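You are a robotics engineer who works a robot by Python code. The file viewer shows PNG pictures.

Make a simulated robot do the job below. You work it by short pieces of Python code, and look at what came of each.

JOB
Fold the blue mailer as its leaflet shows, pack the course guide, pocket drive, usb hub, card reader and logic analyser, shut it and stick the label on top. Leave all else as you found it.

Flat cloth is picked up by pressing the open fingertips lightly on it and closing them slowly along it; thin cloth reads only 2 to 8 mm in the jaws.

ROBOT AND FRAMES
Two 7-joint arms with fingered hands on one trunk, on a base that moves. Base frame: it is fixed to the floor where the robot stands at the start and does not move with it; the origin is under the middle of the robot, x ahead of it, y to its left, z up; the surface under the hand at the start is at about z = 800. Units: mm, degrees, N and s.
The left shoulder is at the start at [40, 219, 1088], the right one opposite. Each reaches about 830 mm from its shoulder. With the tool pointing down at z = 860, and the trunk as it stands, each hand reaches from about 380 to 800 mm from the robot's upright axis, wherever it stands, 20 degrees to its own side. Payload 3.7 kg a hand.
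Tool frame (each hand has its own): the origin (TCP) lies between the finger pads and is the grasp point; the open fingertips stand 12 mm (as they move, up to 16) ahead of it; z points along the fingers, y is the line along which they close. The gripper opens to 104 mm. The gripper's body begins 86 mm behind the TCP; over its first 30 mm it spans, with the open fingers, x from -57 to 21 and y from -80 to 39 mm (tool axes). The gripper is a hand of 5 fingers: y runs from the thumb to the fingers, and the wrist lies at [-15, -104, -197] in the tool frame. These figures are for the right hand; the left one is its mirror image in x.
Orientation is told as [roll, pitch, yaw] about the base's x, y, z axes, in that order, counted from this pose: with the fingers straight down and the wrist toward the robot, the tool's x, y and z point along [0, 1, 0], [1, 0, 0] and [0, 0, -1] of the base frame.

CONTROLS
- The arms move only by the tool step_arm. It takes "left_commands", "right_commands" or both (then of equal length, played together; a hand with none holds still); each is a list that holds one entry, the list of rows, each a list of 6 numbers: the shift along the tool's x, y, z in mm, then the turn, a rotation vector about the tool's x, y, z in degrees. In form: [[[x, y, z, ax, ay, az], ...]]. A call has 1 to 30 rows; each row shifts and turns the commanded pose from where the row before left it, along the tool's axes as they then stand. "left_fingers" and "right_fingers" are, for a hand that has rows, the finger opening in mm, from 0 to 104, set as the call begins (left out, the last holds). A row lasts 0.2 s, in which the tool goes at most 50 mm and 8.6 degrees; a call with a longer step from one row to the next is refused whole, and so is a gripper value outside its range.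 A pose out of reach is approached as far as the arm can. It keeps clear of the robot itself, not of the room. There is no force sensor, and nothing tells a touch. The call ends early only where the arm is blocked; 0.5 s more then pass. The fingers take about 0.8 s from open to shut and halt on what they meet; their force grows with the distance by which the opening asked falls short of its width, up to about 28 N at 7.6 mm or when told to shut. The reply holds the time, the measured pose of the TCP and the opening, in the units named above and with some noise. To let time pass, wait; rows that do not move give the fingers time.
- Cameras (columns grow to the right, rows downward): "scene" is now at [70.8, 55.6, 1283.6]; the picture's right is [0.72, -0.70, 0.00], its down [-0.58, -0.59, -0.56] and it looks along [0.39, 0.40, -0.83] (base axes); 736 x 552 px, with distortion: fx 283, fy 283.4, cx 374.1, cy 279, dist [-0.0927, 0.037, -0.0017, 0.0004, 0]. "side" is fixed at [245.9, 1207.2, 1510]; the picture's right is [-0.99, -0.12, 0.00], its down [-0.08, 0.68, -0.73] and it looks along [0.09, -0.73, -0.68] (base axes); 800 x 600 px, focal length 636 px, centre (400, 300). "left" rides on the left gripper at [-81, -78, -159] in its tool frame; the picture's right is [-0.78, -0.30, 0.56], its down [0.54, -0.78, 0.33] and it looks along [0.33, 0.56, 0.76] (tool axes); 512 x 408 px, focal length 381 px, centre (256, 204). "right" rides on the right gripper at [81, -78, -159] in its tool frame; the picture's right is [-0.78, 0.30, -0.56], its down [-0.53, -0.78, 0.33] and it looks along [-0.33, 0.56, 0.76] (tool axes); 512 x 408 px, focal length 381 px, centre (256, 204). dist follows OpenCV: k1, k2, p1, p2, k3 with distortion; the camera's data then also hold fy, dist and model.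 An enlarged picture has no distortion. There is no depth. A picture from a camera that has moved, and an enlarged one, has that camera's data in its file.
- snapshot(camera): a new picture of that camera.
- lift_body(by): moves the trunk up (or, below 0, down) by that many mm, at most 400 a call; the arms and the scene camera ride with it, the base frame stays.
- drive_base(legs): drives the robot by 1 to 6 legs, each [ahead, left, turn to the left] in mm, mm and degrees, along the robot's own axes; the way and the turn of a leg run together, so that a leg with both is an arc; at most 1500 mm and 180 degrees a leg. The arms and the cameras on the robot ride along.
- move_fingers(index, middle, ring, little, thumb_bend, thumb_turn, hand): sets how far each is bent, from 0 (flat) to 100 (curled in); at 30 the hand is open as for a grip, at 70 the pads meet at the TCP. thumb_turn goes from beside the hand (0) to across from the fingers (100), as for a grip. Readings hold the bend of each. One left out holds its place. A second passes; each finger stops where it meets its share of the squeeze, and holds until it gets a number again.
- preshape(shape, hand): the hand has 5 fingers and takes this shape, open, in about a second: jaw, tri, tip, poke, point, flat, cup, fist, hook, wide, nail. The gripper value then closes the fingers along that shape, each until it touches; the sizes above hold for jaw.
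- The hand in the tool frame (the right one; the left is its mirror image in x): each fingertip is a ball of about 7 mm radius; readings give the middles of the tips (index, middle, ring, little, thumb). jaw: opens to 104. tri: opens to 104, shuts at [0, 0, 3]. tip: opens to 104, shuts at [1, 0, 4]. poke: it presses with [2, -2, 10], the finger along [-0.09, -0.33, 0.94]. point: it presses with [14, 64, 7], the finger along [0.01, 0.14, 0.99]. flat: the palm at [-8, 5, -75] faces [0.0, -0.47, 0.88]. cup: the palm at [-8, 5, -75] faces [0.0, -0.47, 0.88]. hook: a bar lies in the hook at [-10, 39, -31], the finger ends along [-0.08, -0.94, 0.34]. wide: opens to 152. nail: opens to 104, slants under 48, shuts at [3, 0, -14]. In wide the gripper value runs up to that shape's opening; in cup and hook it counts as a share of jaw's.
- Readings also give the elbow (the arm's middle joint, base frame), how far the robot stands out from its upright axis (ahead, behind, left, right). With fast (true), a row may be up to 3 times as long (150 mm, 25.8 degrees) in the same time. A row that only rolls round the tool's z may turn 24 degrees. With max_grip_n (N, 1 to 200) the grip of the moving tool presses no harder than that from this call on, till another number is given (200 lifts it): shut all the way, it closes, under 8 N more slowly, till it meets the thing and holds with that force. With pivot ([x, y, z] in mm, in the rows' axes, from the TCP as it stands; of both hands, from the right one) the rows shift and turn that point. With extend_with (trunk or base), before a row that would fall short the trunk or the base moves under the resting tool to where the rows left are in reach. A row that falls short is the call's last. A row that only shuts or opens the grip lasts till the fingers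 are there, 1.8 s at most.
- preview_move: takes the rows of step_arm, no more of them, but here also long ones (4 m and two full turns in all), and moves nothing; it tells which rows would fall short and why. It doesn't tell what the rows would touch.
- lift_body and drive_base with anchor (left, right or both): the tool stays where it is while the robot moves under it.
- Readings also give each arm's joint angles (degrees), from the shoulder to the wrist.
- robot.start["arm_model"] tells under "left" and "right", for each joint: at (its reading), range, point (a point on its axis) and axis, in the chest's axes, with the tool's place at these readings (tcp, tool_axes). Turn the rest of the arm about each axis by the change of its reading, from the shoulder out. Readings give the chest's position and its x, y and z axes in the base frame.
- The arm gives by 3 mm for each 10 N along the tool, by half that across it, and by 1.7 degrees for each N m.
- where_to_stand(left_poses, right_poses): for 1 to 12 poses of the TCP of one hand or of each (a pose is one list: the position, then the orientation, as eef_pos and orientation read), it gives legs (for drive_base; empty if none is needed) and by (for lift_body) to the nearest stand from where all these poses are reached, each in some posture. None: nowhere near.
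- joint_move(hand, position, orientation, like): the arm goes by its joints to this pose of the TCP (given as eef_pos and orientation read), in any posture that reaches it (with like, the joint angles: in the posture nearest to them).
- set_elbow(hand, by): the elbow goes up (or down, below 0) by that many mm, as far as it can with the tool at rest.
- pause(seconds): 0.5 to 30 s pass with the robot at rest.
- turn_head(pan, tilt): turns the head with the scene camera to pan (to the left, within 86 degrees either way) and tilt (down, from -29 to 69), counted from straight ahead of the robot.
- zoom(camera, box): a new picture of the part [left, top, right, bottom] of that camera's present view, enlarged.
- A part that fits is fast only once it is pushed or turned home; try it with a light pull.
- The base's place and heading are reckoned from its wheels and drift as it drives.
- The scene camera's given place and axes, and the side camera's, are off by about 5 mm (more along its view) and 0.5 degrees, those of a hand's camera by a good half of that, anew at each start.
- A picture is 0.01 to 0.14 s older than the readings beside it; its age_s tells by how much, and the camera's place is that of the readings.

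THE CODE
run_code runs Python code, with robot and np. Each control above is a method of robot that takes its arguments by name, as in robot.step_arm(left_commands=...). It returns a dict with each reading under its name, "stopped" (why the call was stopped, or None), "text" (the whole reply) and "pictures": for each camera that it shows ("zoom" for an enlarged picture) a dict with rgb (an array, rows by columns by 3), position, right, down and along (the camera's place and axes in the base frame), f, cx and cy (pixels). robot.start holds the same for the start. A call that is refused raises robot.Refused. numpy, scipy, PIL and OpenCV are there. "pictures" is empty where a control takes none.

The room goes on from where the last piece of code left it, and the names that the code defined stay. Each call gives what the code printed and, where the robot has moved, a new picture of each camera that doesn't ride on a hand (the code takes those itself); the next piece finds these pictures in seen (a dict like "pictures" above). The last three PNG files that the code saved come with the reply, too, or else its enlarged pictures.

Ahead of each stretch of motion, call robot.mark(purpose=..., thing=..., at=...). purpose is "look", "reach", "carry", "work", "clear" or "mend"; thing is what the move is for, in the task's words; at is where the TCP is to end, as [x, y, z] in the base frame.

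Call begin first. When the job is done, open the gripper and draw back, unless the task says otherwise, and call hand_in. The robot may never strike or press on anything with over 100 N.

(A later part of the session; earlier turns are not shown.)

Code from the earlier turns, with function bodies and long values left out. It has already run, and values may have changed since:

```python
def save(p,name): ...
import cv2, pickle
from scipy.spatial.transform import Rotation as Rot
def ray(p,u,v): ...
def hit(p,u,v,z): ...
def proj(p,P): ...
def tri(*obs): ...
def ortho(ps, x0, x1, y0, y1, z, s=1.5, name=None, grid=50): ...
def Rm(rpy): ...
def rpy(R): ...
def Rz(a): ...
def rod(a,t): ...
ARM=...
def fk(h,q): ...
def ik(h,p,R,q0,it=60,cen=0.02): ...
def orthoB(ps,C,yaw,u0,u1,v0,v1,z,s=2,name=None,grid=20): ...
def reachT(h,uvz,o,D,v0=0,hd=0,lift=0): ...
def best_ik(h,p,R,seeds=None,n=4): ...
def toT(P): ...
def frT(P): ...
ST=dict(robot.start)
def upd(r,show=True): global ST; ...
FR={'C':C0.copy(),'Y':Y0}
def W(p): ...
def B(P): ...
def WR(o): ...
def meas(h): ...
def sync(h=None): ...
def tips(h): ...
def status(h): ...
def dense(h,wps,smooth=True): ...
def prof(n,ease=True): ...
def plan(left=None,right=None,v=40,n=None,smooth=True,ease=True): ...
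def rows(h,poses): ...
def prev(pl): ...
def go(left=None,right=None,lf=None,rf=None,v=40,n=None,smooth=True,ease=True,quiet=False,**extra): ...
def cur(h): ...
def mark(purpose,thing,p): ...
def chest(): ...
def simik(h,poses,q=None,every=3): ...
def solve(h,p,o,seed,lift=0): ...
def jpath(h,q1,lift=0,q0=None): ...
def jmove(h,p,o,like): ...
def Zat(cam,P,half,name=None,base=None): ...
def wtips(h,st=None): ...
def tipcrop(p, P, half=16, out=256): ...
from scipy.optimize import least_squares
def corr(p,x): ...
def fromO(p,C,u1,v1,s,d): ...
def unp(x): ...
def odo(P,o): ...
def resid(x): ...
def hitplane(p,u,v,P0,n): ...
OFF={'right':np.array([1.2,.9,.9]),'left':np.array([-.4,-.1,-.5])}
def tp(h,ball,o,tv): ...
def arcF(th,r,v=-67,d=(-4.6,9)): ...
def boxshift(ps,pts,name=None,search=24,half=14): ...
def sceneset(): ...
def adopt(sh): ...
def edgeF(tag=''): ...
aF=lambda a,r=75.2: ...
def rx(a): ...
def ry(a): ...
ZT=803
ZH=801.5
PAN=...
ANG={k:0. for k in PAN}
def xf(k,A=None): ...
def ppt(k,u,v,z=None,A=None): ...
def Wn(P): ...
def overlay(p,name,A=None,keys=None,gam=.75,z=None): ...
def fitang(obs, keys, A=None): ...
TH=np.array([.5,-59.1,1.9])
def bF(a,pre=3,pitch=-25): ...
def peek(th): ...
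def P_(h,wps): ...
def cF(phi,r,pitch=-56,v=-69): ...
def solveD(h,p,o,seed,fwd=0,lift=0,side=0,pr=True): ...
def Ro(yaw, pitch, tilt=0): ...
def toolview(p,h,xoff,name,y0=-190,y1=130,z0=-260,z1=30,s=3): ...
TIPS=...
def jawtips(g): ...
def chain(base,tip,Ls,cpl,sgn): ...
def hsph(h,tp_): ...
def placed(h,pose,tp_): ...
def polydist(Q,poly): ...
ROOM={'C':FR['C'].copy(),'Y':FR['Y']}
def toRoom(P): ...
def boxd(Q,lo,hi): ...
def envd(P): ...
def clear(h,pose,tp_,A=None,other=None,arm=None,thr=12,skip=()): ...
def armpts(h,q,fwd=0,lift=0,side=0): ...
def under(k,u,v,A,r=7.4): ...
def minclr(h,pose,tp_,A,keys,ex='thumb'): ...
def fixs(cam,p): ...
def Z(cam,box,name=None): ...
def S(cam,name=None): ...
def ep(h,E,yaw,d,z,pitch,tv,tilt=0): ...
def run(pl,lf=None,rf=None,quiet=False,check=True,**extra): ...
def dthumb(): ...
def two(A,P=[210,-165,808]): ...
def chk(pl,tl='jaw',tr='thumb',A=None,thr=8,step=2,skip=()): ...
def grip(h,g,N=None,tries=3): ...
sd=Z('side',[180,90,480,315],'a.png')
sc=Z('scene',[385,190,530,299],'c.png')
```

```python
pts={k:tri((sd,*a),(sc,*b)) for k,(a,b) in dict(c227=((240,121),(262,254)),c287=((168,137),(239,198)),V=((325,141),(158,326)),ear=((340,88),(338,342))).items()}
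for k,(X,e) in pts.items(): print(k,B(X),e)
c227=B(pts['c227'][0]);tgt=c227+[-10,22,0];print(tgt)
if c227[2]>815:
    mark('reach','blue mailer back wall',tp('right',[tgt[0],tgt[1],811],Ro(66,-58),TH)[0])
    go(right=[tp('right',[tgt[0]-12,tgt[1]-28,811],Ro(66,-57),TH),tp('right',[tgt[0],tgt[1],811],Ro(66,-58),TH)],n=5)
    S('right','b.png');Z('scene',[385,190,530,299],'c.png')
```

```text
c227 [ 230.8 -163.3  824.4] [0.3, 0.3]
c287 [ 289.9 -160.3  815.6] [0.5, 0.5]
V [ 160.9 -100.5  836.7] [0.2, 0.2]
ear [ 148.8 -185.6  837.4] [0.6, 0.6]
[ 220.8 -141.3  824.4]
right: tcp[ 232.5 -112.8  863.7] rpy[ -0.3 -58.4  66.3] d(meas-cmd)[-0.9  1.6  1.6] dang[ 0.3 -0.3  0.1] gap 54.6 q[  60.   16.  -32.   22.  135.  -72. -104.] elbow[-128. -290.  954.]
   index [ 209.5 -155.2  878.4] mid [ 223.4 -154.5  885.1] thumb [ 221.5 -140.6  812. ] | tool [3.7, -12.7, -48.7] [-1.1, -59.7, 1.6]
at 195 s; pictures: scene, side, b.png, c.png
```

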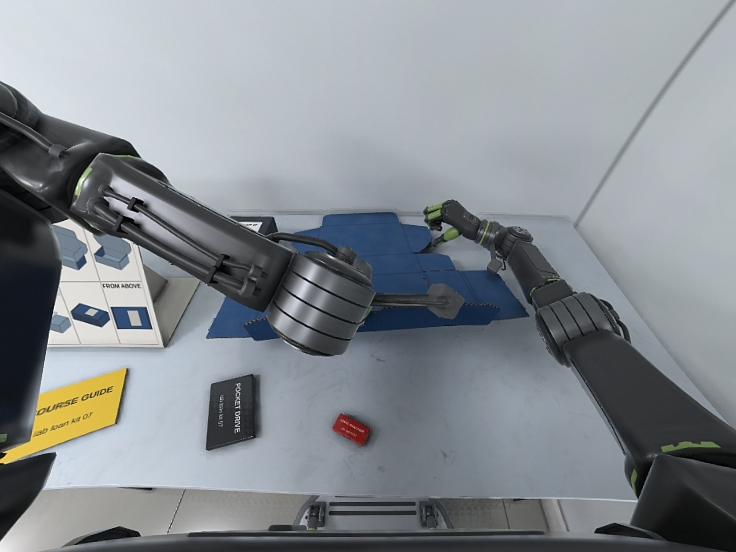

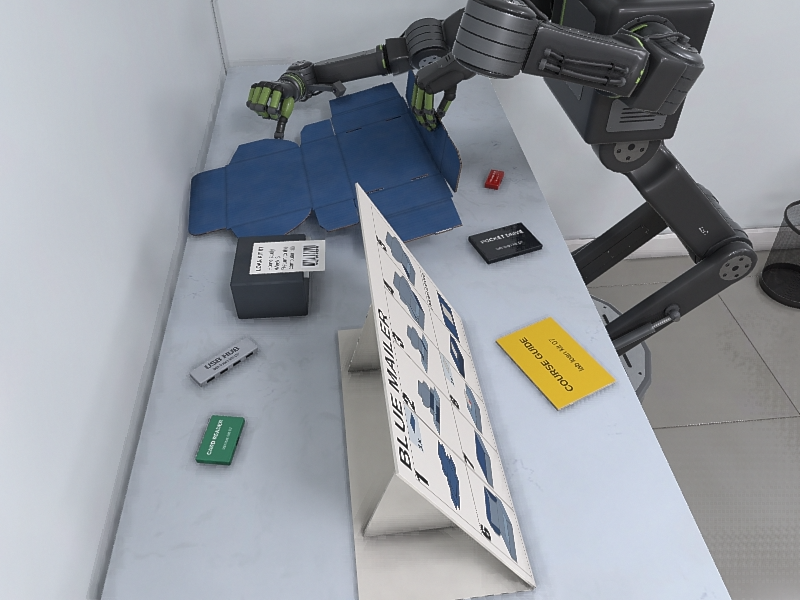

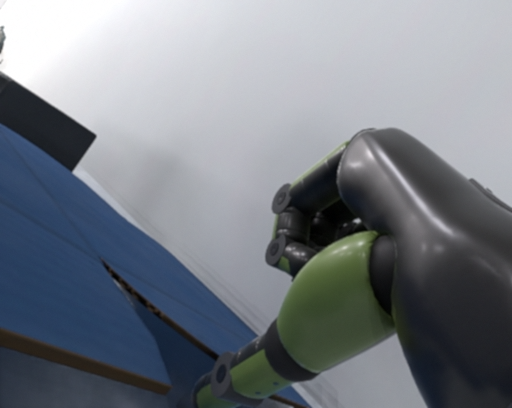

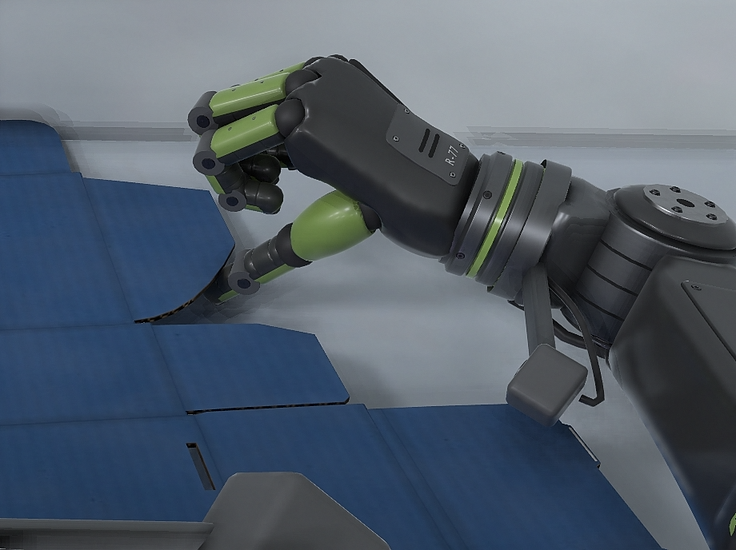

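```python
mark('carry','blue mailer',[-95,22,853])
go(left=[([-95,22,852.5],[0,-14,-4])],right=[tp('right',[219,-140,832],Ro(66,-66),TH)],n=8)
sd=Z('side',[180,90,480,315],'a.png');hr=S('right','b.png');sc=Z('scene',[300,190,530,362],'c.png')
```

```text
left: tcp[-95.1  22.6 855.9] rpy[ -0.1 -14.1  -3.8] d(meas-cmd)[-0.1  0.6  3.4] dang[-0.1 -0.1  0.2] gap 0.0 q[ 101.   12. -116.  140.   37.  -98.  130.] elbow[ -97.  273. 1144.]
   index [-87.8  16.8 853. ] mid [-89.1  33.4 854.4] thumb [-102.    22.6  850.7] | tool [-5.3, 6.7, 4.7] [-0.5, -8.0, 3.4]
right: tcp[ 226.4 -119.5  888.2] rpy[ -0.5 -66.3  66.4] d(meas-cmd)[-2.1  0.3  1.4] dang[ 0.2 -0.3 -0. ] gap 55.4 q[  58.   17.  -28.   24.  140.  -74. -106.] elbow[-134. -296.  943.]
   index [ 202.8 -163.4  896.1] mid [ 216.3 -163.6  903.7] thumb [ 217.2 -141.   831.8] | tool [3.7, -12.7, -48.7] [-0.1, -61.0, 1.3]
at 197 s; pictures: scene, side, a.png, b.png, c.png
```

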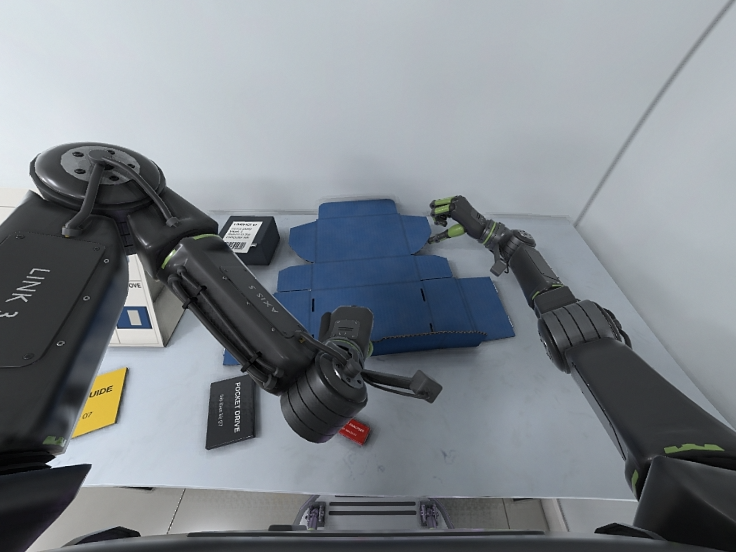

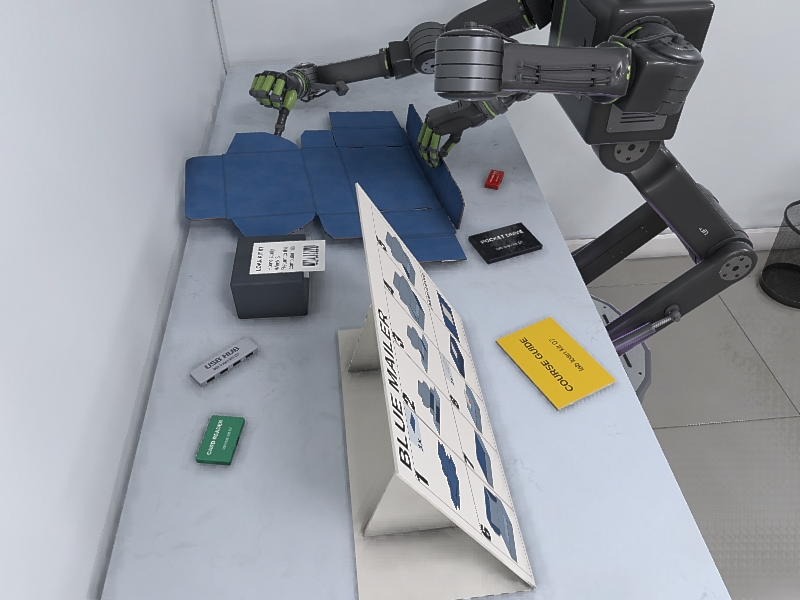

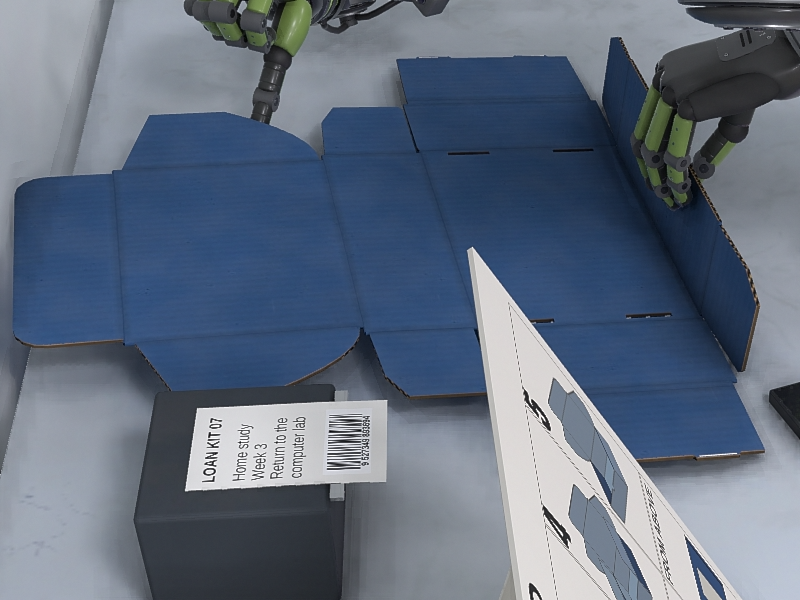

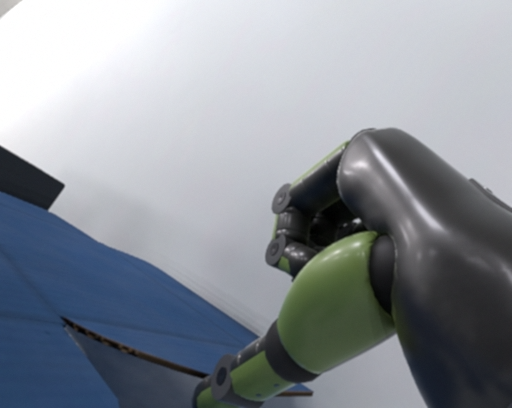

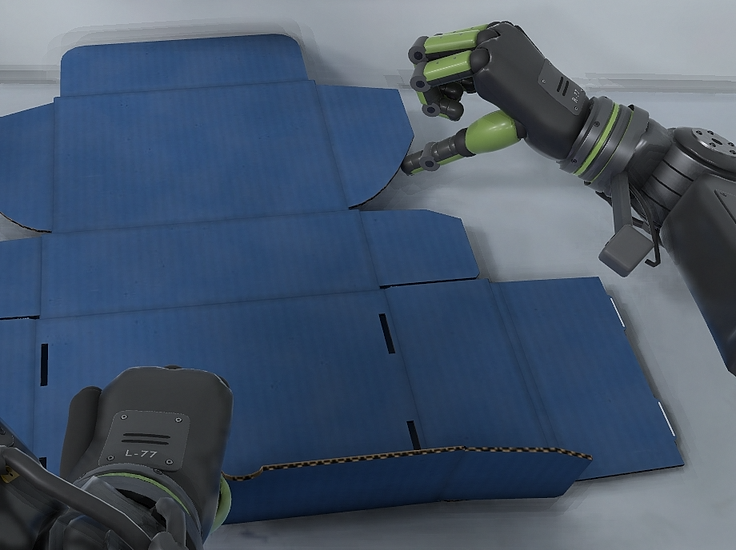

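```python
def fitpose(obs,keys=(),A=None,free=(0,1,5),x0=None,pr=True):
    # free: indices of du,dv,dz,roll,pitch,yaw of the floor
    A=dict(A or ANG);x6=np.zeros(6) if x0 is None else np.array(x0,float)
    def pt(k,uv,x6):
        Rr=Rot.from_euler('xyz',x6[3:],degrees=True).as_matrix();return Rr@(ppt(k,*uv,A=A)-[0,0,800])+[0,0,800]+x6[:3]
    def f(x):
        x6[list(free)]=x[:len(free)];A.update(zip(keys,x[len(free):]));r=[]
        for p,px,k,uv in obs:
            P=Wn(pt(k,uv,x6))[0];r+=list((proj(p,P)[0]-px)*np.linalg.norm(p['position']-P)/p['f'])
        return np.array(r)
    s=least_squares(f,np.r_[x6[list(free)],[A[k] for k in keys]]);f(s.x)
    if pr: print('pose',x6,{k:round(float(A[k]),1) for k in keys},'res',s.fun)
    return x6.copy(),A,(lambda k,*uv:pt(k,uv,x6))
obs=[(sc,(413,133),'wR',(227,-182.5)),(sc,(399,89),'wR',(287,-182.5)),(sc,(347,208),'lid',(159.5,-114.5)),(sc,(463,218),'eBR',(142,-200.5)),(sc,(599,277),'iR',(75.7,-287.3)),(sc,(683,464),'iR',(-75.7,-287.3)),(sc,(315,80),'lid',(316.5,-114.5)),(sc,(54,97),'lid',(316.5,114.5)),(sc,(53,232),'lid',(159.5,114.5)),(sc,(386,333),'floor',(43,-120)),(sc,(44,365),'floor',(43,120)),
(sd,(224,112),'wR',(227,-182.5)),(sd,(149,115),'wR',(287,-182.5)),(sd,(398,59),'iR',(75.7,-287.3)),(sd,(566,56),'iR',(-75.7,-287.3)),(sd,(468,153),'floor',(43,-120)),(sd,(573,150),'floor',(-43,-120)),(sd,(649,316),'floor',(-43,120)),(sd,(764,451),'iL',(-75.7,287.3)),(sd,(126,343),'lid',(316.5,114.5)),(sd,(113,171),'lid',(316.5,-114.5)),(sd,(755,304),'eFL',(-142,200.5))]
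x6,A1,pt=fitpose(obs,('Bk','lid','wR','oR','oL','F'),free=range(6))
t=tips('right')[4];o=pt('wR',200,-160);ex=pt('wR',201,-160)-o;ey=pt('wR',200,-159)-o;print('thumb',t,'in wing coords',200+(t-o)@ex,-160+(t-o)@ey,(t-o)@np.cross(ex,ey))
```

```text
pose [-6.7  9.   9.3  0.1 -5.4  6.9] {'Bk': 1.9, 'lid': -3.4, 'wR': 8.0, 'oR': 0.0, 'oL': 2.1, 'F': 87.1} res [ 0.7  2.  -1.5 -0.2  0.9  0.6 -1.3 -0.3 -0.1  0.4  1.   0.9 -0.5  0.9  0.7  0.8 -1.1 -0.5  0.4  0.4 -1.7 -0.8  1.7 -1.2 -0.2 -0.5 -2.6 -0.1 -0.8 -0.4 -0.6
  0.  -1.1 -0.3 -1.  -0.3  0.1  0.  -0.2 -0.5  1.1 -0.9 -0.   0.9]
thumb [ 217.2 -141.   831.8] in wing coords 205.57800080690978 -175.2313646663123 -9.659226271488848
at 197 s; pictures: none, as the robot has not moved
```

```python
mark('work','blue mailer back wall',cur('right')[0]+[5,10,-4])
p_,R_=cur('right')
go(right=[(p_+[5,10,-4],R_)],rf=56,n=3)
sd=Z('side',[180,90,480,315],'a.png');hr=S('right','b.png');sc=Z('scene',[300,190,530,362],'c.png')
```

```text
right: tcp[ 233.9 -109.1  882.8] rpy[ -0.5 -66.3  66.4] d(meas-cmd)[0.3 0.7 0. ] dang[ 0.2 -0.3 -0. ] gap 51.3 q[  63.   13.  -27.   13.  139.  -78. -110.] elbow[-119. -274.  967.]
   index [ 236.8 -103.5  917.5] mid [ 223.7 -153.1  898.3] thumb [ 227.6 -135.   861.2] | tool [-0.5, 34.3, -8.2] [-4.7, -30.3, -15.3]
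at 198 s; pictures: scene, side, a.png, b.png, c.png
```

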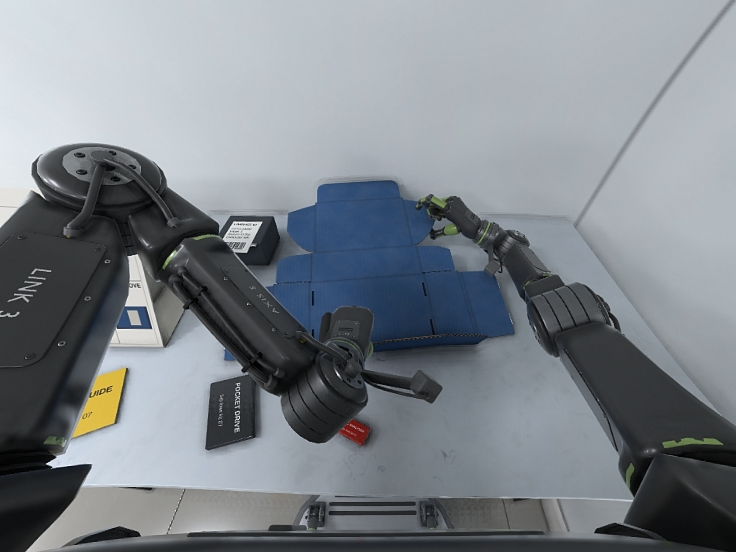

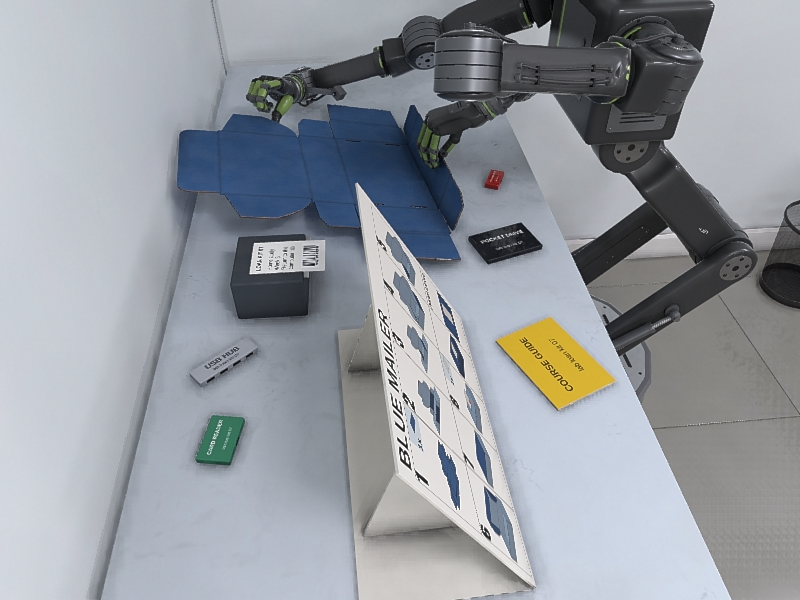

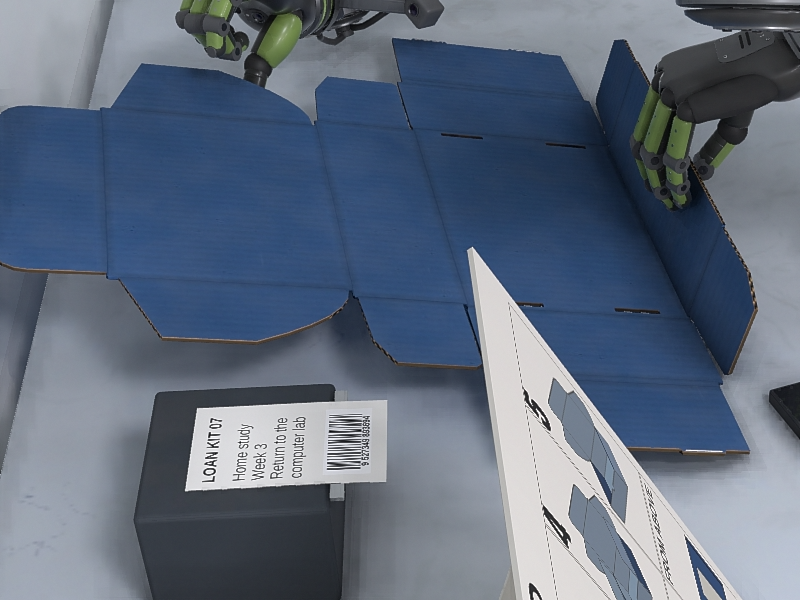

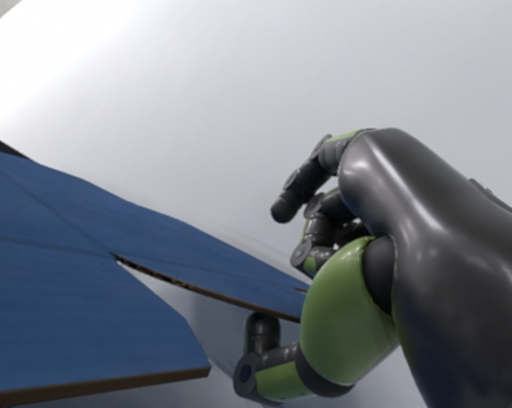

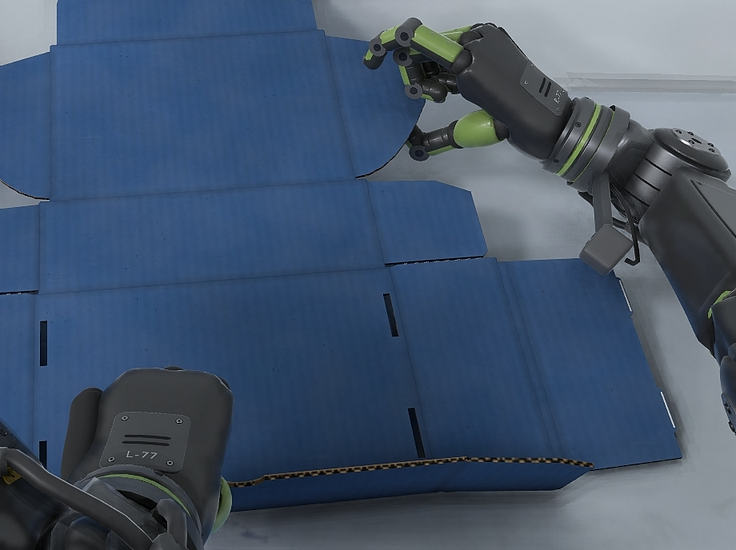

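```python
import inspect, time
print(FR,ROOM)
print(ANG)
print(PAN)
status('left');status('right')
sd=Z('side',[180,90,480,315],'sd.png')
sc=S('scene','sc.png')
hr=S('right','hr.png')
```

```text
{'C': array([413.5, 102.3,   0. ]), 'Y': np.float64(13.476956308429438)} {'C': array([413.9, 100.9,   0. ]), 'Y': np.float64(12.893335395250244)}
{'floor': 0.0, 'F': 74, 'Bk': 0.0, 'lid': 0.0, 'tuck': 0.0, 'eFL': -4, 'eBL': 0.0, 'oL': 0.0, 'sL': 0.0, 'iL': 0.0, 'wL': 0.0, 'eFR': -4, 'eBR': 0.0, 'oR': 0.0, 'sR': 0.0, 'iR': 0.0, 'wR': 0.0}
{'floor': (None, None, None, [(-81.3, -126.5), (81.3, -126.5), (81.3, 126.5), (-81.3, 126.5)]), 'F': ('floor', (-81.3, 0), (0, 1, 0), [(-81.3, -123.5), (-160, -123.5), (-160, -10.5), (-149.5, 0), (-160, 10.5), (-160, 123.5), (-81.3, 123.5)]), 'Bk': ('floor', (81.3, 0), (0, -1, 0), [(81.3, -123.5), (158.7, -123.5), (158.7, 123.5), (81.3, 123.5)]), 'lid': ('Bk', (158.7, 0), (0, -1, 0), [(158.7, -114.5), (316.5, -114.5), (316.5, 114.5), (158.7, 114.5)]), 'tuck': ('lid', (316.5, 0), (0, -1, 0), [(316.5, -110), (367, -110), (381, -103), (387, -89), (387, 89), (381, 103), (367, 110), (316.5, 110)]), 'eFL': ('F', (0, 123.5), (1, 0, 0), [(-84, 123.5), (-84, 197), (-87, 200.5), (-142, 200.5), (-155, 175), (-158, 123.5)]), 'eBL': ('Bk', (0, 123.5), (1, 0, 0), [(84, 123.5), (84, 197), (87, 200.5), (142, 200.5), (153.5, 175), (156.5, 123.5)]), 'oL': ('floor', (0, 126.5), (1, 0, 0), [(-82.8, 126.5), (-82.8, 205), (82.8, 205), (82.8, 126.5)]), 'sL': ('oL', (0, 205), (1, 0, 0), [(-78.5, 205), (-78.5, 211.5), (78.5, 211.5), (78.5, 205)]), 'iL': ('sL', (0, 211.5), (1, 0, 0), [(-78.5, 211.5), (-75.7, 287.3), (-58, 287.3), (-56, 290.5), (-30, 290.5), (-28, 287.3), (28, 287.3), (30, 290.5), (56, 290.5), (58, 287.3), (75.7, 287.3), (78.5, 211.5)]), 'wL': ('lid', (0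, 114.5), (1, 0, 0), [(160, 114.5), (165, 132), (176, 149), (197, 168), (227, 184), (287, 184), (310, 114.5)]), 'eFR': ('F', (0, -123.5), (-1, 0, 0), [(-84, -123.5), (-84, -197), (-87, -200.5), (-142, -200.5), (-155, -175), (-158, -123.5)]), 'eBR': ('Bk', (0, -123.5), (-1, 0, 0), [(84, -123.5), (84, -197), (87, -200.5), (142, -200.5), (153.5, -175), (156.5, -123.5)]), 'oR': ('floor', (0, -126.5), (-1, 0, 0), [(-82.8, -126.5), (-82.8, -205), (82.8, -205), (82.8, -126.5)]), 'sR': ('oR', (0, -205), (-1, 0, 0), [(-78.5, -205), (-78.5, -211.5), (78.5, -211.5), (78.5, -205)]), 'iR': ('sR', (0, -211.5), (-1, 0, 0), [(-78.5, -211.5), (-75.7, -287.3), (-58, -287.3), (-56, -290.5), (-30, -290.5), (-28, -287.3), (28, -287.3), (30, -290.5), (56, -290.5), (58, -287.3), (75.7, -287.3), (78.5, -211.5)]), 'wR': ('lid', (0, -114.5), (-1, 0, 0), [(160, -114.5), (165, -132), (176, -149), (197, -168), (227, -184), (287, -184), (310, -114.5)])}
left: tcp[-95.8  22.6 854.9] rpy[ -0.2 -14.1  -3.8] d(meas-cmd)[-0.8  0.6  2.4] dang[-0.2 -0.1  0.2] gap 0.0 q[ 101.   11. -117.  140.   37.  -98.  130.] elbow[ -98.  273. 1144.]
   index [-88.5  16.8 852. ] mid [-89.2  32.6 852. ] thumb [-102.8   22.5  849.7] | tool [-5.3, 6.7, 4.7] [-0.5, -8.0, 3.4]
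right: tcp[ 233.9 -109.1  882.8] rpy[ -0.5 -66.3  66.4] d(meas-cmd)[0.3 0.7 0. ] dang[ 0.2 -0.3 -0. ] gap 51.3 q[  63.   13.  -27.   13.  139.  -78. -110.] elbow[-119. -274.  967.]
   index [ 236.8 -103.5  917.5] mid [ 223.7 -153.1  898.3] thumb [ 227.6 -135.   861.2] | tool [-0.5, 34.3, -8.2] [-4.7, -30.3, -15.3]
at 198 s; pictures: sd.png, sc.png, hr.png
```

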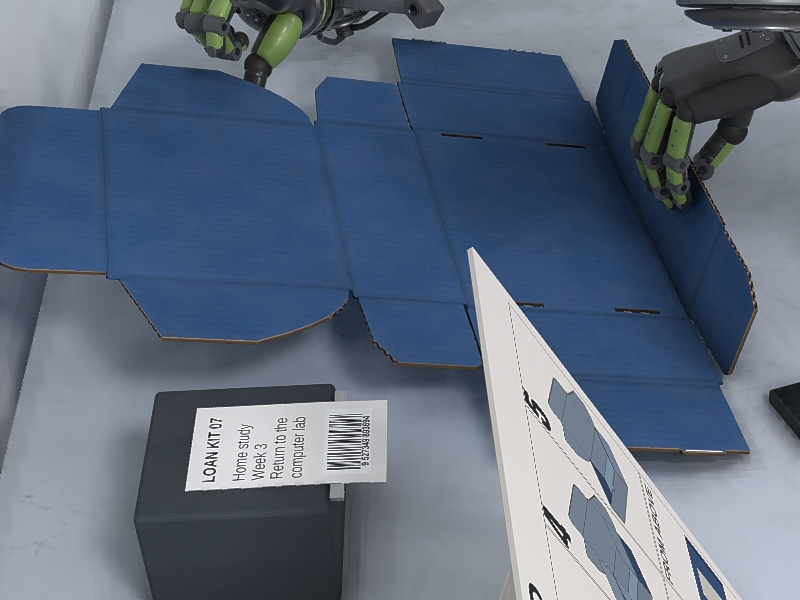

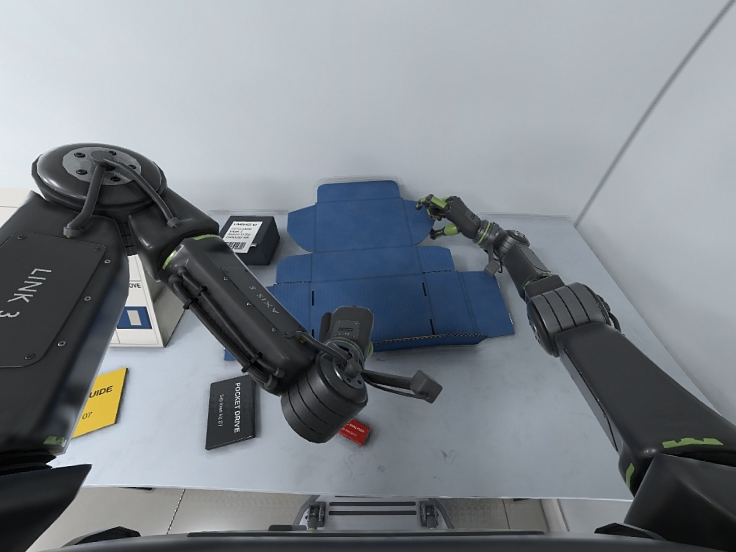

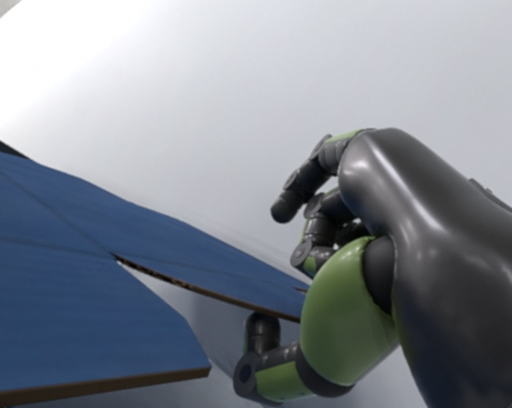

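```python
print(OFF,ZT)
sd=Z('side',[180,90,480,315],'sd.png')
sc=Z('scene',[250,160,530,370],'sc.png')
```

```text
{'right': array([0., 0., 0.]), 'left': array([0., 0., 0.])} 803
at 198 s; pictures: sd.png, sc.png
```

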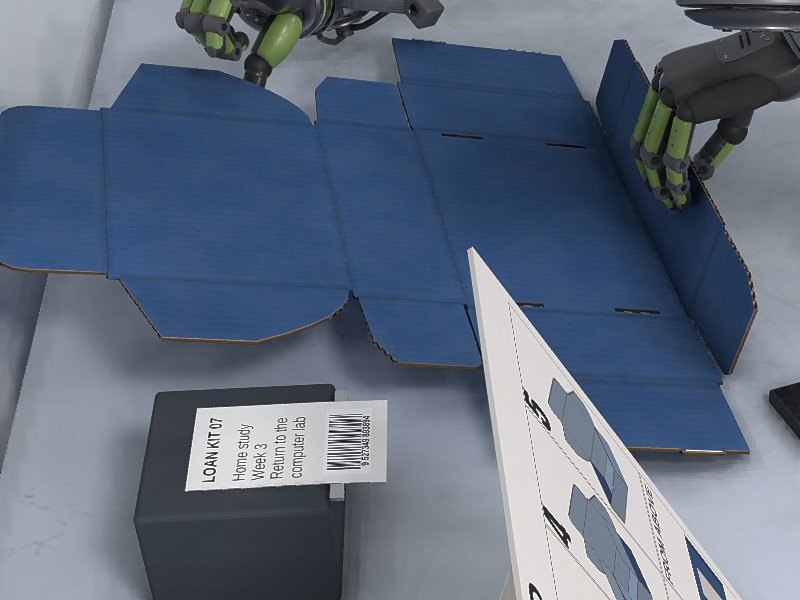

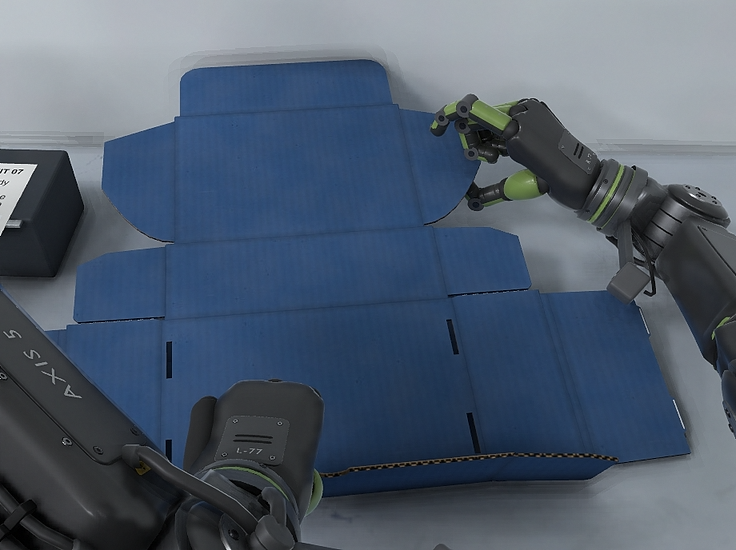

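```python
obs=[(sd,(442,134),'floor',(60,-120)),(sd,(483,138),'floor',(26,-120)),(sd,(546,144),'floor',(-26,-120)),(sd,(586,147),'floor',(-60,-120)),
(sd,(544,305),'floor',(26,120)),(sd,(615,310),'floor',(-26,120)),(sd,(660,313),'floor',(-60,120)),
(sd,(163,337),'wL',(287,184)),(sd,(259,340),'wL',(227,184)),(sd,(141,64),'wR',(287,-184)),(sd,(392,39),'iR',(75.7,-287.3)),(sd,(750,451),'iL',(-75.7,287.3)),
(sc,(169,342),'floor',(60,120)),(sc,(168,378),'floor',(26,120)),(sc,(450,320),'floor',(60,-120)),(sc,(456,354),'floor',(26,-120)),(sc,(469,412),'floor',(-26,-120)),
(sc,(690,454),'iR',(-75.7,-287.3)),(sc,(104,142),'wL',(287,184)),(sc,(174,116),'lid',(316.5,114.5)),(sc,(398,104),'lid',(316.5,-114.5)),
(sd,(614,40),'eFR',(-142,-200.5))]
x6,A1,pt=fitpose(obs[:-1],keys=('Bk','lid','wR'),free=range(6))
Rr=Rot.from_euler('xyz',x6[3:],degrees=True).as_matrix()
tb=tips('right')[4]
print('thumb in blank',Rr.T@(tb-[0,0,800]-x6[:3]), 'index',Rr.T@(tips('right')[0]-[0,0,800]-x6[:3]))
print(toRoom(np.array([pt('tuck',387,89),pt('tuck',387,-89),pt('floor',-81,0),pt('floor',81,0),pt('wL',287,184),pt('wL',227,184)])))
```

```text
pose [ -0.8   8.1  19.5   0.4 -12.2   6.4] {'Bk': 1.0, 'lid': -0.3, 'wR': 2.3} res [-1.3  0.3 -0.7 -0.1 -1.  -0.7 -0.9 -0.4  0.  -0.6 -0.1 -1.4  0.1 -1.8 -0.2 -1.   0.8  0.5  0.6  0.  -1.   0.2 -0.4  3.3 -1.5 -0.5 -1.   0.3 -0.8  0.3  0.6
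  1.3  0.2  1.2  0.9  0.6 -0.8 -0.2  0.8  0.2  0.2  0.7]
thumb in blank [ 215.1 -167.6   -2.7] index [ 239.4 -137.    49.4]
[[362.  143.5 908.9]
 [383.9 -33.1 907.7]
 [-80.1  -0.2 805.2]
 [ 77.   19.1 839.6]
 [253.6 226.  887.3]
 [195.6 218.9 873.9]]
at 198 s; pictures: none, as the robot has not moved
```

```python
print(ARM['right']['rng'],ARM['left']['rng'])
print(ZH)
import os;print(os.cpu_count())
t0=time.time()
for i in range(50): ik('right',*[np.array([500,-200,-200.]),Rm([0,-60,60])],ST['right_joint angles'],it=20)
print((time.time()-t0)/50)
t0=time.time()
for i in range(50): clear('right',cur('right'),'nail56')
print((time.time()-t0)/50)
```

```text
[[ -66.  170.]
 [ -23.  147.]
 [-147.  147.]
 [   2.  144.]
 [-164.  164.]
 [-115.  115.]
 [-172.  172.]] [[ -66.  170.]
 [ -23.  147.]
 [-147.  147.]
 [   2.  144.]
 [-164.  164.]
 [-115.  115.]
 [-172.  172.]]
801.5
2
0.019915933609008788
0.006711468696594238
at 198 s; pictures: none, as the robot has not moved
```

```python
fe=pt('floor',-81.3,0,800) if False else Rr@np.array([-81.3,0,0])+x6[:3]
cy=np.radians(x6[5]);c_new=fe[:2]+81.3*np.array([np.cos(cy),np.sin(cy)]);print(fe,c_new)
adopt((c_new,x6[5]));print(FR);status('left');status('right')
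def panels(A,keys=None):
    return [(k,)+xf(k,A) for k in (keys or PAN)]
def bodyq(h,q,tp_,dc=(0,0,0)):
    c,Rc=chest();Ry=Rz(-FR['Y']);cb=B(c)+dc;Rb=Ry@Rc
    x,R,P,_=fk(h,q);p=cb+Rb@x;R=Rb@R;e=cb+Rb@P[3];w=cb+Rb@P[5]
    S_,N=hsph(h,tp_);ts=np.linspace(0,1,7)[:-1]
    return p,R,np.vstack([p+S_[:,:3]@R.T,e+(w-e)*ts[:,None]]),np.r_[S_[:,3],60,55,48,45,45,45],np.r_[N,['elbow']+['forearm']*5]
def mind(P,pans,other=None):
    d=np.min(list(envd(P).values()),axis=0)
    Q=toRoom(P);ins=(Q[:,0]>-312)&(Q[:,0]<368)&(Q[:,2]<800);d[ins]=Q[ins,2]-800
    for k,R,t in pans: d=np.minimum(d,polydist((P-t)@R,PAN[k][3]))
    if other is not None: d=np.minimum(d,(np.linalg.norm(P[:,None]-other[0][None],axis=2)-other[1]).min(1))
    return d
def optq(h,tp_,ti,tgt,x0,xdes,wx,A,q0,wq=.03,keys=None,other=None,dc=(0,0,0),mg=5,qm=10,extra=None,pr=True,qi=None,nfev=40):
    pans=panels(A,keys);lo,hi=ARM[h]['rng'].T
    tv=np.array((TIPS[tp_] if isinstance(tp_,str) else tp_)[ti],float)*([-1,1,1] if h=='left' else 1)
    def f(x,full=False):
        q=x[:7];p,R,P,r,N=bodyq(h,q,tp_,dc);ball=p+R@tv;d=mind(P,pans,other)-r
        near=np.linalg.norm(P-ball,axis=1);m=np.where(r>14,mg+4,np.clip((near-12)/5,-1,mg));pen=np.maximum(0,m-d);pen[near<3]=0
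        res=np.r_[ball-tgt(x[7:]),pen*.7,np.maximum(0,qm-np.minimum(q-lo,hi-q))*.6,(q-q0)*wq,(x[7:]-xdes)*wx,extra(p,R,x[7:]) if extra else []]
        if full: return p,R,ball,{str(n):round(float(d[(N==n)&(near>=3)].min())) for n in set(N[(pen>1)&(near>=3)])},P
        return res
    s=least_squares(f,np.r_[q0 if qi is None else qi,x0],x_scale=np.r_[np.ones(7),np.ones(len(x0))*3],max_nfev=nfev,diff_step=1e-4)
    p,R,ball,col,P=f(s.x,True)
    if pr: print('cost %.0f'%s.cost,'x',np.round(s.x[7:]),'err',np.round(np.linalg.norm(ball-tgt(s.x[7:])),1),'q',np.round(s.x[:7]),'z',np.round(R[:,2]*10),'y',np.round(R[:,1]*10),'elb',np.round(P[-6]),col)
    return s.x[:7],s.x[7:],(p,R),s.cost
KR=['floor','F','Bk','lid','tuck','wR','eBR','oR','iR','eFR']
sols={}
for shape in ['thumb','nail']:
    q=np.array(ST['right_joint angles']);x=np.array([215.,-160]);print(shape);sols[shape]=[]
    for th in (18,30,45,60,75,90,105,120,135):
        A=dict(ANG,Bk=th)
        q,x,po,c=optq('right',shape,4,lambda x:under('lid',x[0],x[1],A),x,np.array([165,-100]),.12,A,q,wq=.12,keys=KR)
        sols[shape].append((th,q,x,po))
```

```text
[-79.7  -0.7   2.2] [1.1 8.4]
{'C': array([412.6, 110.6,   0. ]), 'Y': np.float64(19.860242251364184)}
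left: tcp[-94.7  24.9 854.9] rpy[ -0.2 -14.1 -10.2] d(meas-cmd)[-0.8  0.7  2.4] dang[-0.2 -0.1  0.2] gap 0.0 q[ 101.   11. -117.  140.   37.  -98.  130.] elbow[ -69.  274. 1144.]
   index [-88.1  18.3 852. ] mid [-87.   34.2 852. ] thumb [-101.6   25.6  849.7] | tool [-5.3, 6.7, 4.7] [-0.5, -8.0, 3.4]
right: tcp[ 218.3 -142.6  882.8] rpy[ -0.5 -66.3  60. ] d(meas-cmd)[0.4 0.7 0. ] dang[ 0.2 -0.3 -0. ] gap 51.3 q[  63.   13.  -27.   13.  139.  -78. -110.] elbow[-151. -267.  967.]
   index [ 221.8 -137.4  917.5] mid [ 203.3 -185.2  898.3] thumb [ 209.2 -167.6  861.2] | tool [-0.5, 34.3, -8.2] [-4.7, -30.3, -15.3]
thumb
cost 10 x [ 162. -131.] err 0.6 q [  61.   12.  -31.   16.  137.  -87. -106.] z [ 3.  9. -4.] y [1. 4. 9.] elb [-152. -269.  956.] {'thumb': -3}
cost 18 x [ 157. -119.] err 1.9 q [  61.   12.  -30.   17.  138.  -89. -103.] z [ 2.  9. -4.] y [1. 4. 9.] elb [-152. -266.  956.] {'thumb': -4}
cost 9 x [ 159. -132.] err 0.5 q [  61.   13.  -28.   14.  142.  -96. -105.] z [ 2.  9. -3.] y [ 1.  3. 10.] elb [-151. -270.  959.] {'thumb': -1}
cost 10 x [ 160. -132.] err 0.4 q [  58.   14.  -26.   22.  143. -104. -118.] z [ 2. 10. -2.] y [-3.  2.  9.] elb [-163. -279.  942.] {'thumb': -1}
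cost 10 x [ 158. -133.] err 0.5 q [  54.   18.  -27.   35.  143. -106. -124.] z [ 2. 10. -2.] y [-5.  2.  8.] elb [-181. -296.  926.] {}
cost 28 x [ 183. -157.] err 0.9 q [  48.   20.  -22.   40.  154. -106. -117.] z [ 2. 10.  0.] y [-4.  1.  9.] elb [-202. -308.  905.] {}
cost 6 x [ 157. -112.] err 0.5 q [  53.   16.  -30.   33.  151. -105.  -98.] z [-1. 10. -1.] y [-1.  1. 10.] elb [-177. -284.  923.] {}
cost 0 x [ 163. -100.] err 0.0 q [  51.   16.  -32.   38.  152. -105.  -94.] z [-2. 10. -1.] y [-1.  1. 10.] elb [-184. -284.  914.] {}
cost 0 x [ 164. -100.] err 0.0 q [  50.   18.  -34.   42.  151. -105.  -91.] z [-3.  9. -2.] y [-1.  2. 10.] elb [-191. -292.  908.] {}
nail
cost 10 x [ 162. -131.] err 0.6 q [  61.   12.  -31.   16.  137.  -87. -106.] z [ 3.  9. -4.] y [1. 4. 9.] elb [-152. -269.  956.] {'thumb': -3}
cost 18 x [ 157. -119.] err 1.9 q [  61.   12.  -30.   17.  138.  -89. -103.] z [ 2.  9. -4.] y [1. 4. 9.] elb [-152. -266.  956.] {'thumb': -4}
cost 9 x [ 159. -132.] err 0.5 q [  61.   13.  -28.   14.  142.  -96. -105.] z [ 2.  9. -3.] y [ 1.  3. 10.] elb [-151. -270.  959.] {'thumb': -1}
cost 10 x [ 160. -132.] err 0.4 q [  58.   14.  -26.   22.  143. -104. -118.] z [ 2. 10. -2.] y [-3.  2.  9.] elb [-163. -279.  942.] {'thumb': -1}
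cost 10 x [ 158. -133.] err 0.5 q [  54.   18.  -27.   35.  143. -106. -124.] z [ 2. 10. -2.] y [-5.  2.  8.] elb [-181. -296.  926.] {}
cost 28 x [ 183. -157.] err 0.9 q [  48.   20.  -22.   40.  154. -106. -117.] z [ 2. 10.  0.] y [-4.  1.  9.] elb [-202. -308.  905.] {}
cost 6 x [ 157. -112.] err 0.5 q [  53.   16.  -30.   33.  151. -105.  -98.] z [-1. 10. -1.] y [-1.  1. 10.] elb [-177. -284.  923.] {}
cost 0 x [ 163. -100.] err 0.0 q [  51.   16.  -32.   38.  152. -105.  -94.] z [-2. 10. -1.] y [-1.  1. 10.] elb [-184. -284.  914.] {}
cost 0 x [ 164. -100.] err 0.0 q [  50.   18.  -34.   42.  151. -105.  -91.] z [-3.  9. -2.] y [-1.  2. 10.] elb [-191. -292.  908.] {}
at 198 s; pictures: none, as the robot has not moved
```

```python
LIDW=[(84,100),(84,-120),(150,-120),(158,-112),(165,-132),(176,-149),(197,-168),(227,-184),(287,-184),(310,-114),(316,100)]
def inside(uv,poly):
    poly=np.array(poly,np.float32);return cv2.pointPolygonTest(poly.reshape(-1,1,2),(float(uv[0]),float(uv[1])),True)
def sins(uv,poly):
    Q=np.array([[uv[0],uv[1]]]);poly=np.array(poly,float);a=poly;b=np.roll(poly,-1,0);d=b-a
    t=np.clip(((Q[:,None,:2]-a)*d).sum(2)/(d*d).sum(1),0,1);e=np.linalg.norm(Q[:,None,:2]-(a+t[...,None]*d),axis=2).min()
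    return e if inside(uv,poly)>0 else -e
def chainopt(shape,dc,ths=(18,30,45,60,75,90,105,120,135),q=None,x=None,xdes=(172,-100),lidk=0,wq=.12,qm=8):
    q=np.array(ST['right_joint angles']) if q is None else q;x=np.array([205.,-150]) if x is None else x;out=[]
    for th in ths:
        A=dict(ANG,Bk=th,lid=lidk*th)
        q,x,po,c=optq('right',shape,4,lambda x:under('lid',x[0],x[1],A),x,np.array(xdes),.12,A,q,wq=wq,keys=KR,dc=dc,qm=qm,mg=4,extra=lambda p,R,x:[max(0,16-sins(x,LIDW))*1.5])
        out.append((th,q,x,po))
    return out
for shape,dc in [('thumb',(0,0,0)),('nail56',(0,0,0)),('thumb',(0,-150,0))]:
    print(shape,dc);sols[shape,dc]=chainopt(shape,dc)
```

```text
thumb (0, 0, 0)
cost 22 x [ 176. -101.] err 0.6 q [  67.   10.  -41.   20.  127.  -84. -109.] z [ 2.  7. -7.] y [-1.  7.  7.] elb [-137. -253.  981.] {'thumb': -7}
cost 19 x [ 175. -100.] err 0.3 q [  70.   10.  -47.   26.  120.  -89. -110.] z [ 2.  6. -8.] y [-3.  8.  6.] elb [-131. -256.  999.] {'thumb': -7}
cost 20 x [ 175. -100.] err 2.2 q [  72.   13.  -52.   36.  116.  -95. -113.] z [ 2.  5. -8.] y [-5.  8.  4.] elb [-131. -268. 1010.] {'thumb': -8}
cost 23 x [175. -99.] err 2.6 q [  73.   17.  -57.   53.  110.  -98. -118.] z [ 2.  4. -9.] y [-8.  6.  1.] elb [-138. -290. 1013.] {'thumb': -8}
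cost 26 x [175. -99.] err 2.8 q [  73.   23.  -61.   73.  101.  -98. -121.] z [ 3.  3. -9.] y [-9.  4. -2.] elb [-151. -320. 1012.] {'thumb': -8}
cost 28 x [174. -99.] err 1.3 q [  71.   30.  -65.   94.   88.  -93. -121.] z [ 5.  2. -8.] y [-8.  2. -5.] elb [-171. -351. 1007.] {'thumb': -7}
cost 27 x [173. -99.] err 3.0 q [  67.   36.  -68.  111.   73.  -87. -119.] z [ 7.  2. -7.] y [-7.  1. -7.] elb [-195. -378.  995.] {'thumb': -8}
cost 30 x [164. -97.] err 1.3 q [  58.   42.  -69.  121.   56.  -73. -114.] z [ 9.  2. -5.] y [-5.  2. -8.] elb [-233. -401.  965.] {'thumb': -7}
cost 75 x [152. -97.] err 1.6 q [ 32.  39. -52. 124.  38. -50. -87.] z [ 9.  1. -3.] y [-3.  8. -5.] elb [-300. -385.  883.] {'flange': 4, 'thumb': -8, 'palm': 5}
nail56 (0, 0, 0)
cost 9 x [ 183. -130.] err 0.6 q [  63.   11.  -33.   12.  135.  -81. -107.] z [ 3.  8. -5.] y [2. 5. 9.] elb [-146. -260.  963.] {'thumb': 2}
cost 7 x [ 181. -127.] err 0.7 q [  63.   11.  -31.   13.  137.  -85. -106.] z [ 3.  9. -4.] y [2. 4. 9.] elb [-147. -261.  963.] {'thumb': 2}
cost 8 x [ 179. -125.] err 0.6 q [  61.   12.  -29.   18.  138.  -93. -118.] z [ 3.  9. -3.] y [-1.  4.  9.] elb [-153. -268.  955.] {'thumb': 2}
cost 7 x [ 179. -125.] err 0.6 q [  59.   14.  -29.   25.  138. -100. -129.] z [ 3.  9. -2.] y [-4.  4.  8.] elb [-161. -278.  946.] {'thumb': 3}
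cost 45 x [ 216. -160.] err 1.6 q [  55.   15.  -19.   26.  150. -105. -123.] z [3. 9. 1.] y [-4.  1.  9.] elb [-172. -285.  932.] {'ring': 2}
cost 16 x [ 176. -115.] err 1.9 q [  61.   10.  -29.   15.  144. -106.  -88.] z [-1. 10. -2.] y [ 2.  2. 10.] elb [-149. -259.  957.] {'thumb': 0, 'palm': 7}
cost 3 x [171. -99.] err 0.6 q [  62.   12.  -38.   27.  138. -108.  -90.] z [-3.  9. -4.] y [-1.  4.  9.] elb [-150. -267.  960.] {'thumb': 1}
cost 1 x [170. -99.] err 0.3 q [  62.   16.  -44.   37.  136. -108.  -88.] z [-3.  7. -6.] y [-2.  5.  8.] elb [-156. -283.  958.] {}
cost 1 x [170. -99.] err 0.2 q [  61.   18.  -49.   45.  134. -107.  -87.] z [-4.  6. -7.] y [-3.  6.  7.] elb [-161. -293.  957.] {}
thumb (0, -150, 0)
cost 25 x [ 173. -102.] err 0.7 q [  67.   -4.  -43.   18.  126.  -75. -111.] z [ 2.  7. -6.] y [-1.  7.  7.] elb [-129. -324.  981.] {'thumb': -7}
cost 19 x [174. -99.] err 0.3 q [  72.   -5.  -50.   22.  118.  -79. -111.] z [ 2.  6. -8.] y [-4.  8.  5.] elb [-121. -321. 1005.] {'thumb': -7}
cost 20 x [175. -99.] err 0.4 q [  75.   -5.  -58.   30.  112.  -85. -113.] z [ 2.  5. -9.] y [-6.  7.  3.] elb [-116. -322. 1024.] {'thumb': -7}
cost 25 x [175. -98.] err 4.4 q [  79.   -3.  -67.   43.  104.  -92. -114.] z [ 2.  3. -9.] y [-8.  5. -1.] elb [-112. -327. 1041.] {'thumb': -8}
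cost 23 x [174. -97.] err 2.5 q [  83.   -3.  -77.   58.   94.  -96. -114.] z [ 4.  1. -9.] y [-9.  2. -4.] elb [-110. -330. 1057.] {'thumb': -8}
cost 24 x [173. -98.] err 2.6 q [  86.   -4.  -88.   73.   83. -100. -109.] z [ 6. -1. -8.] y [-8. -1. -6.] elb [-109. -322. 1072.] {'thumb': -8}
cost 24 x [172. -98.] err 2.5 q [  88.   -8. -101.   83.   71. -105. -101.] z [ 8. -3. -6.] y [-6. -4. -7.] elb [-110. -301. 1079.] {'thumb': -8}
cost 33 x [161. -96.] err 1.0 q [  92.   -8. -116.   96.   59. -103. -108.] z [ 9. -1. -4.] y [-3. -8. -6.] elb [-109. -304. 1094.] {'thumb': -7, 'palm': 6}
cost 145 x [ 173. -107.] err 10.8 q [ 103.    7. -132.  120.   32.  -78. -126.] z [ 7.  5. -4.] y [ 3. -8. -5.] elb [-119. -390. 1152.] {'little': 1, 'flange': 5, 'thumb': -6, 'palm': -3}
at 198 s; pictures: none, as the robot has not moved
```

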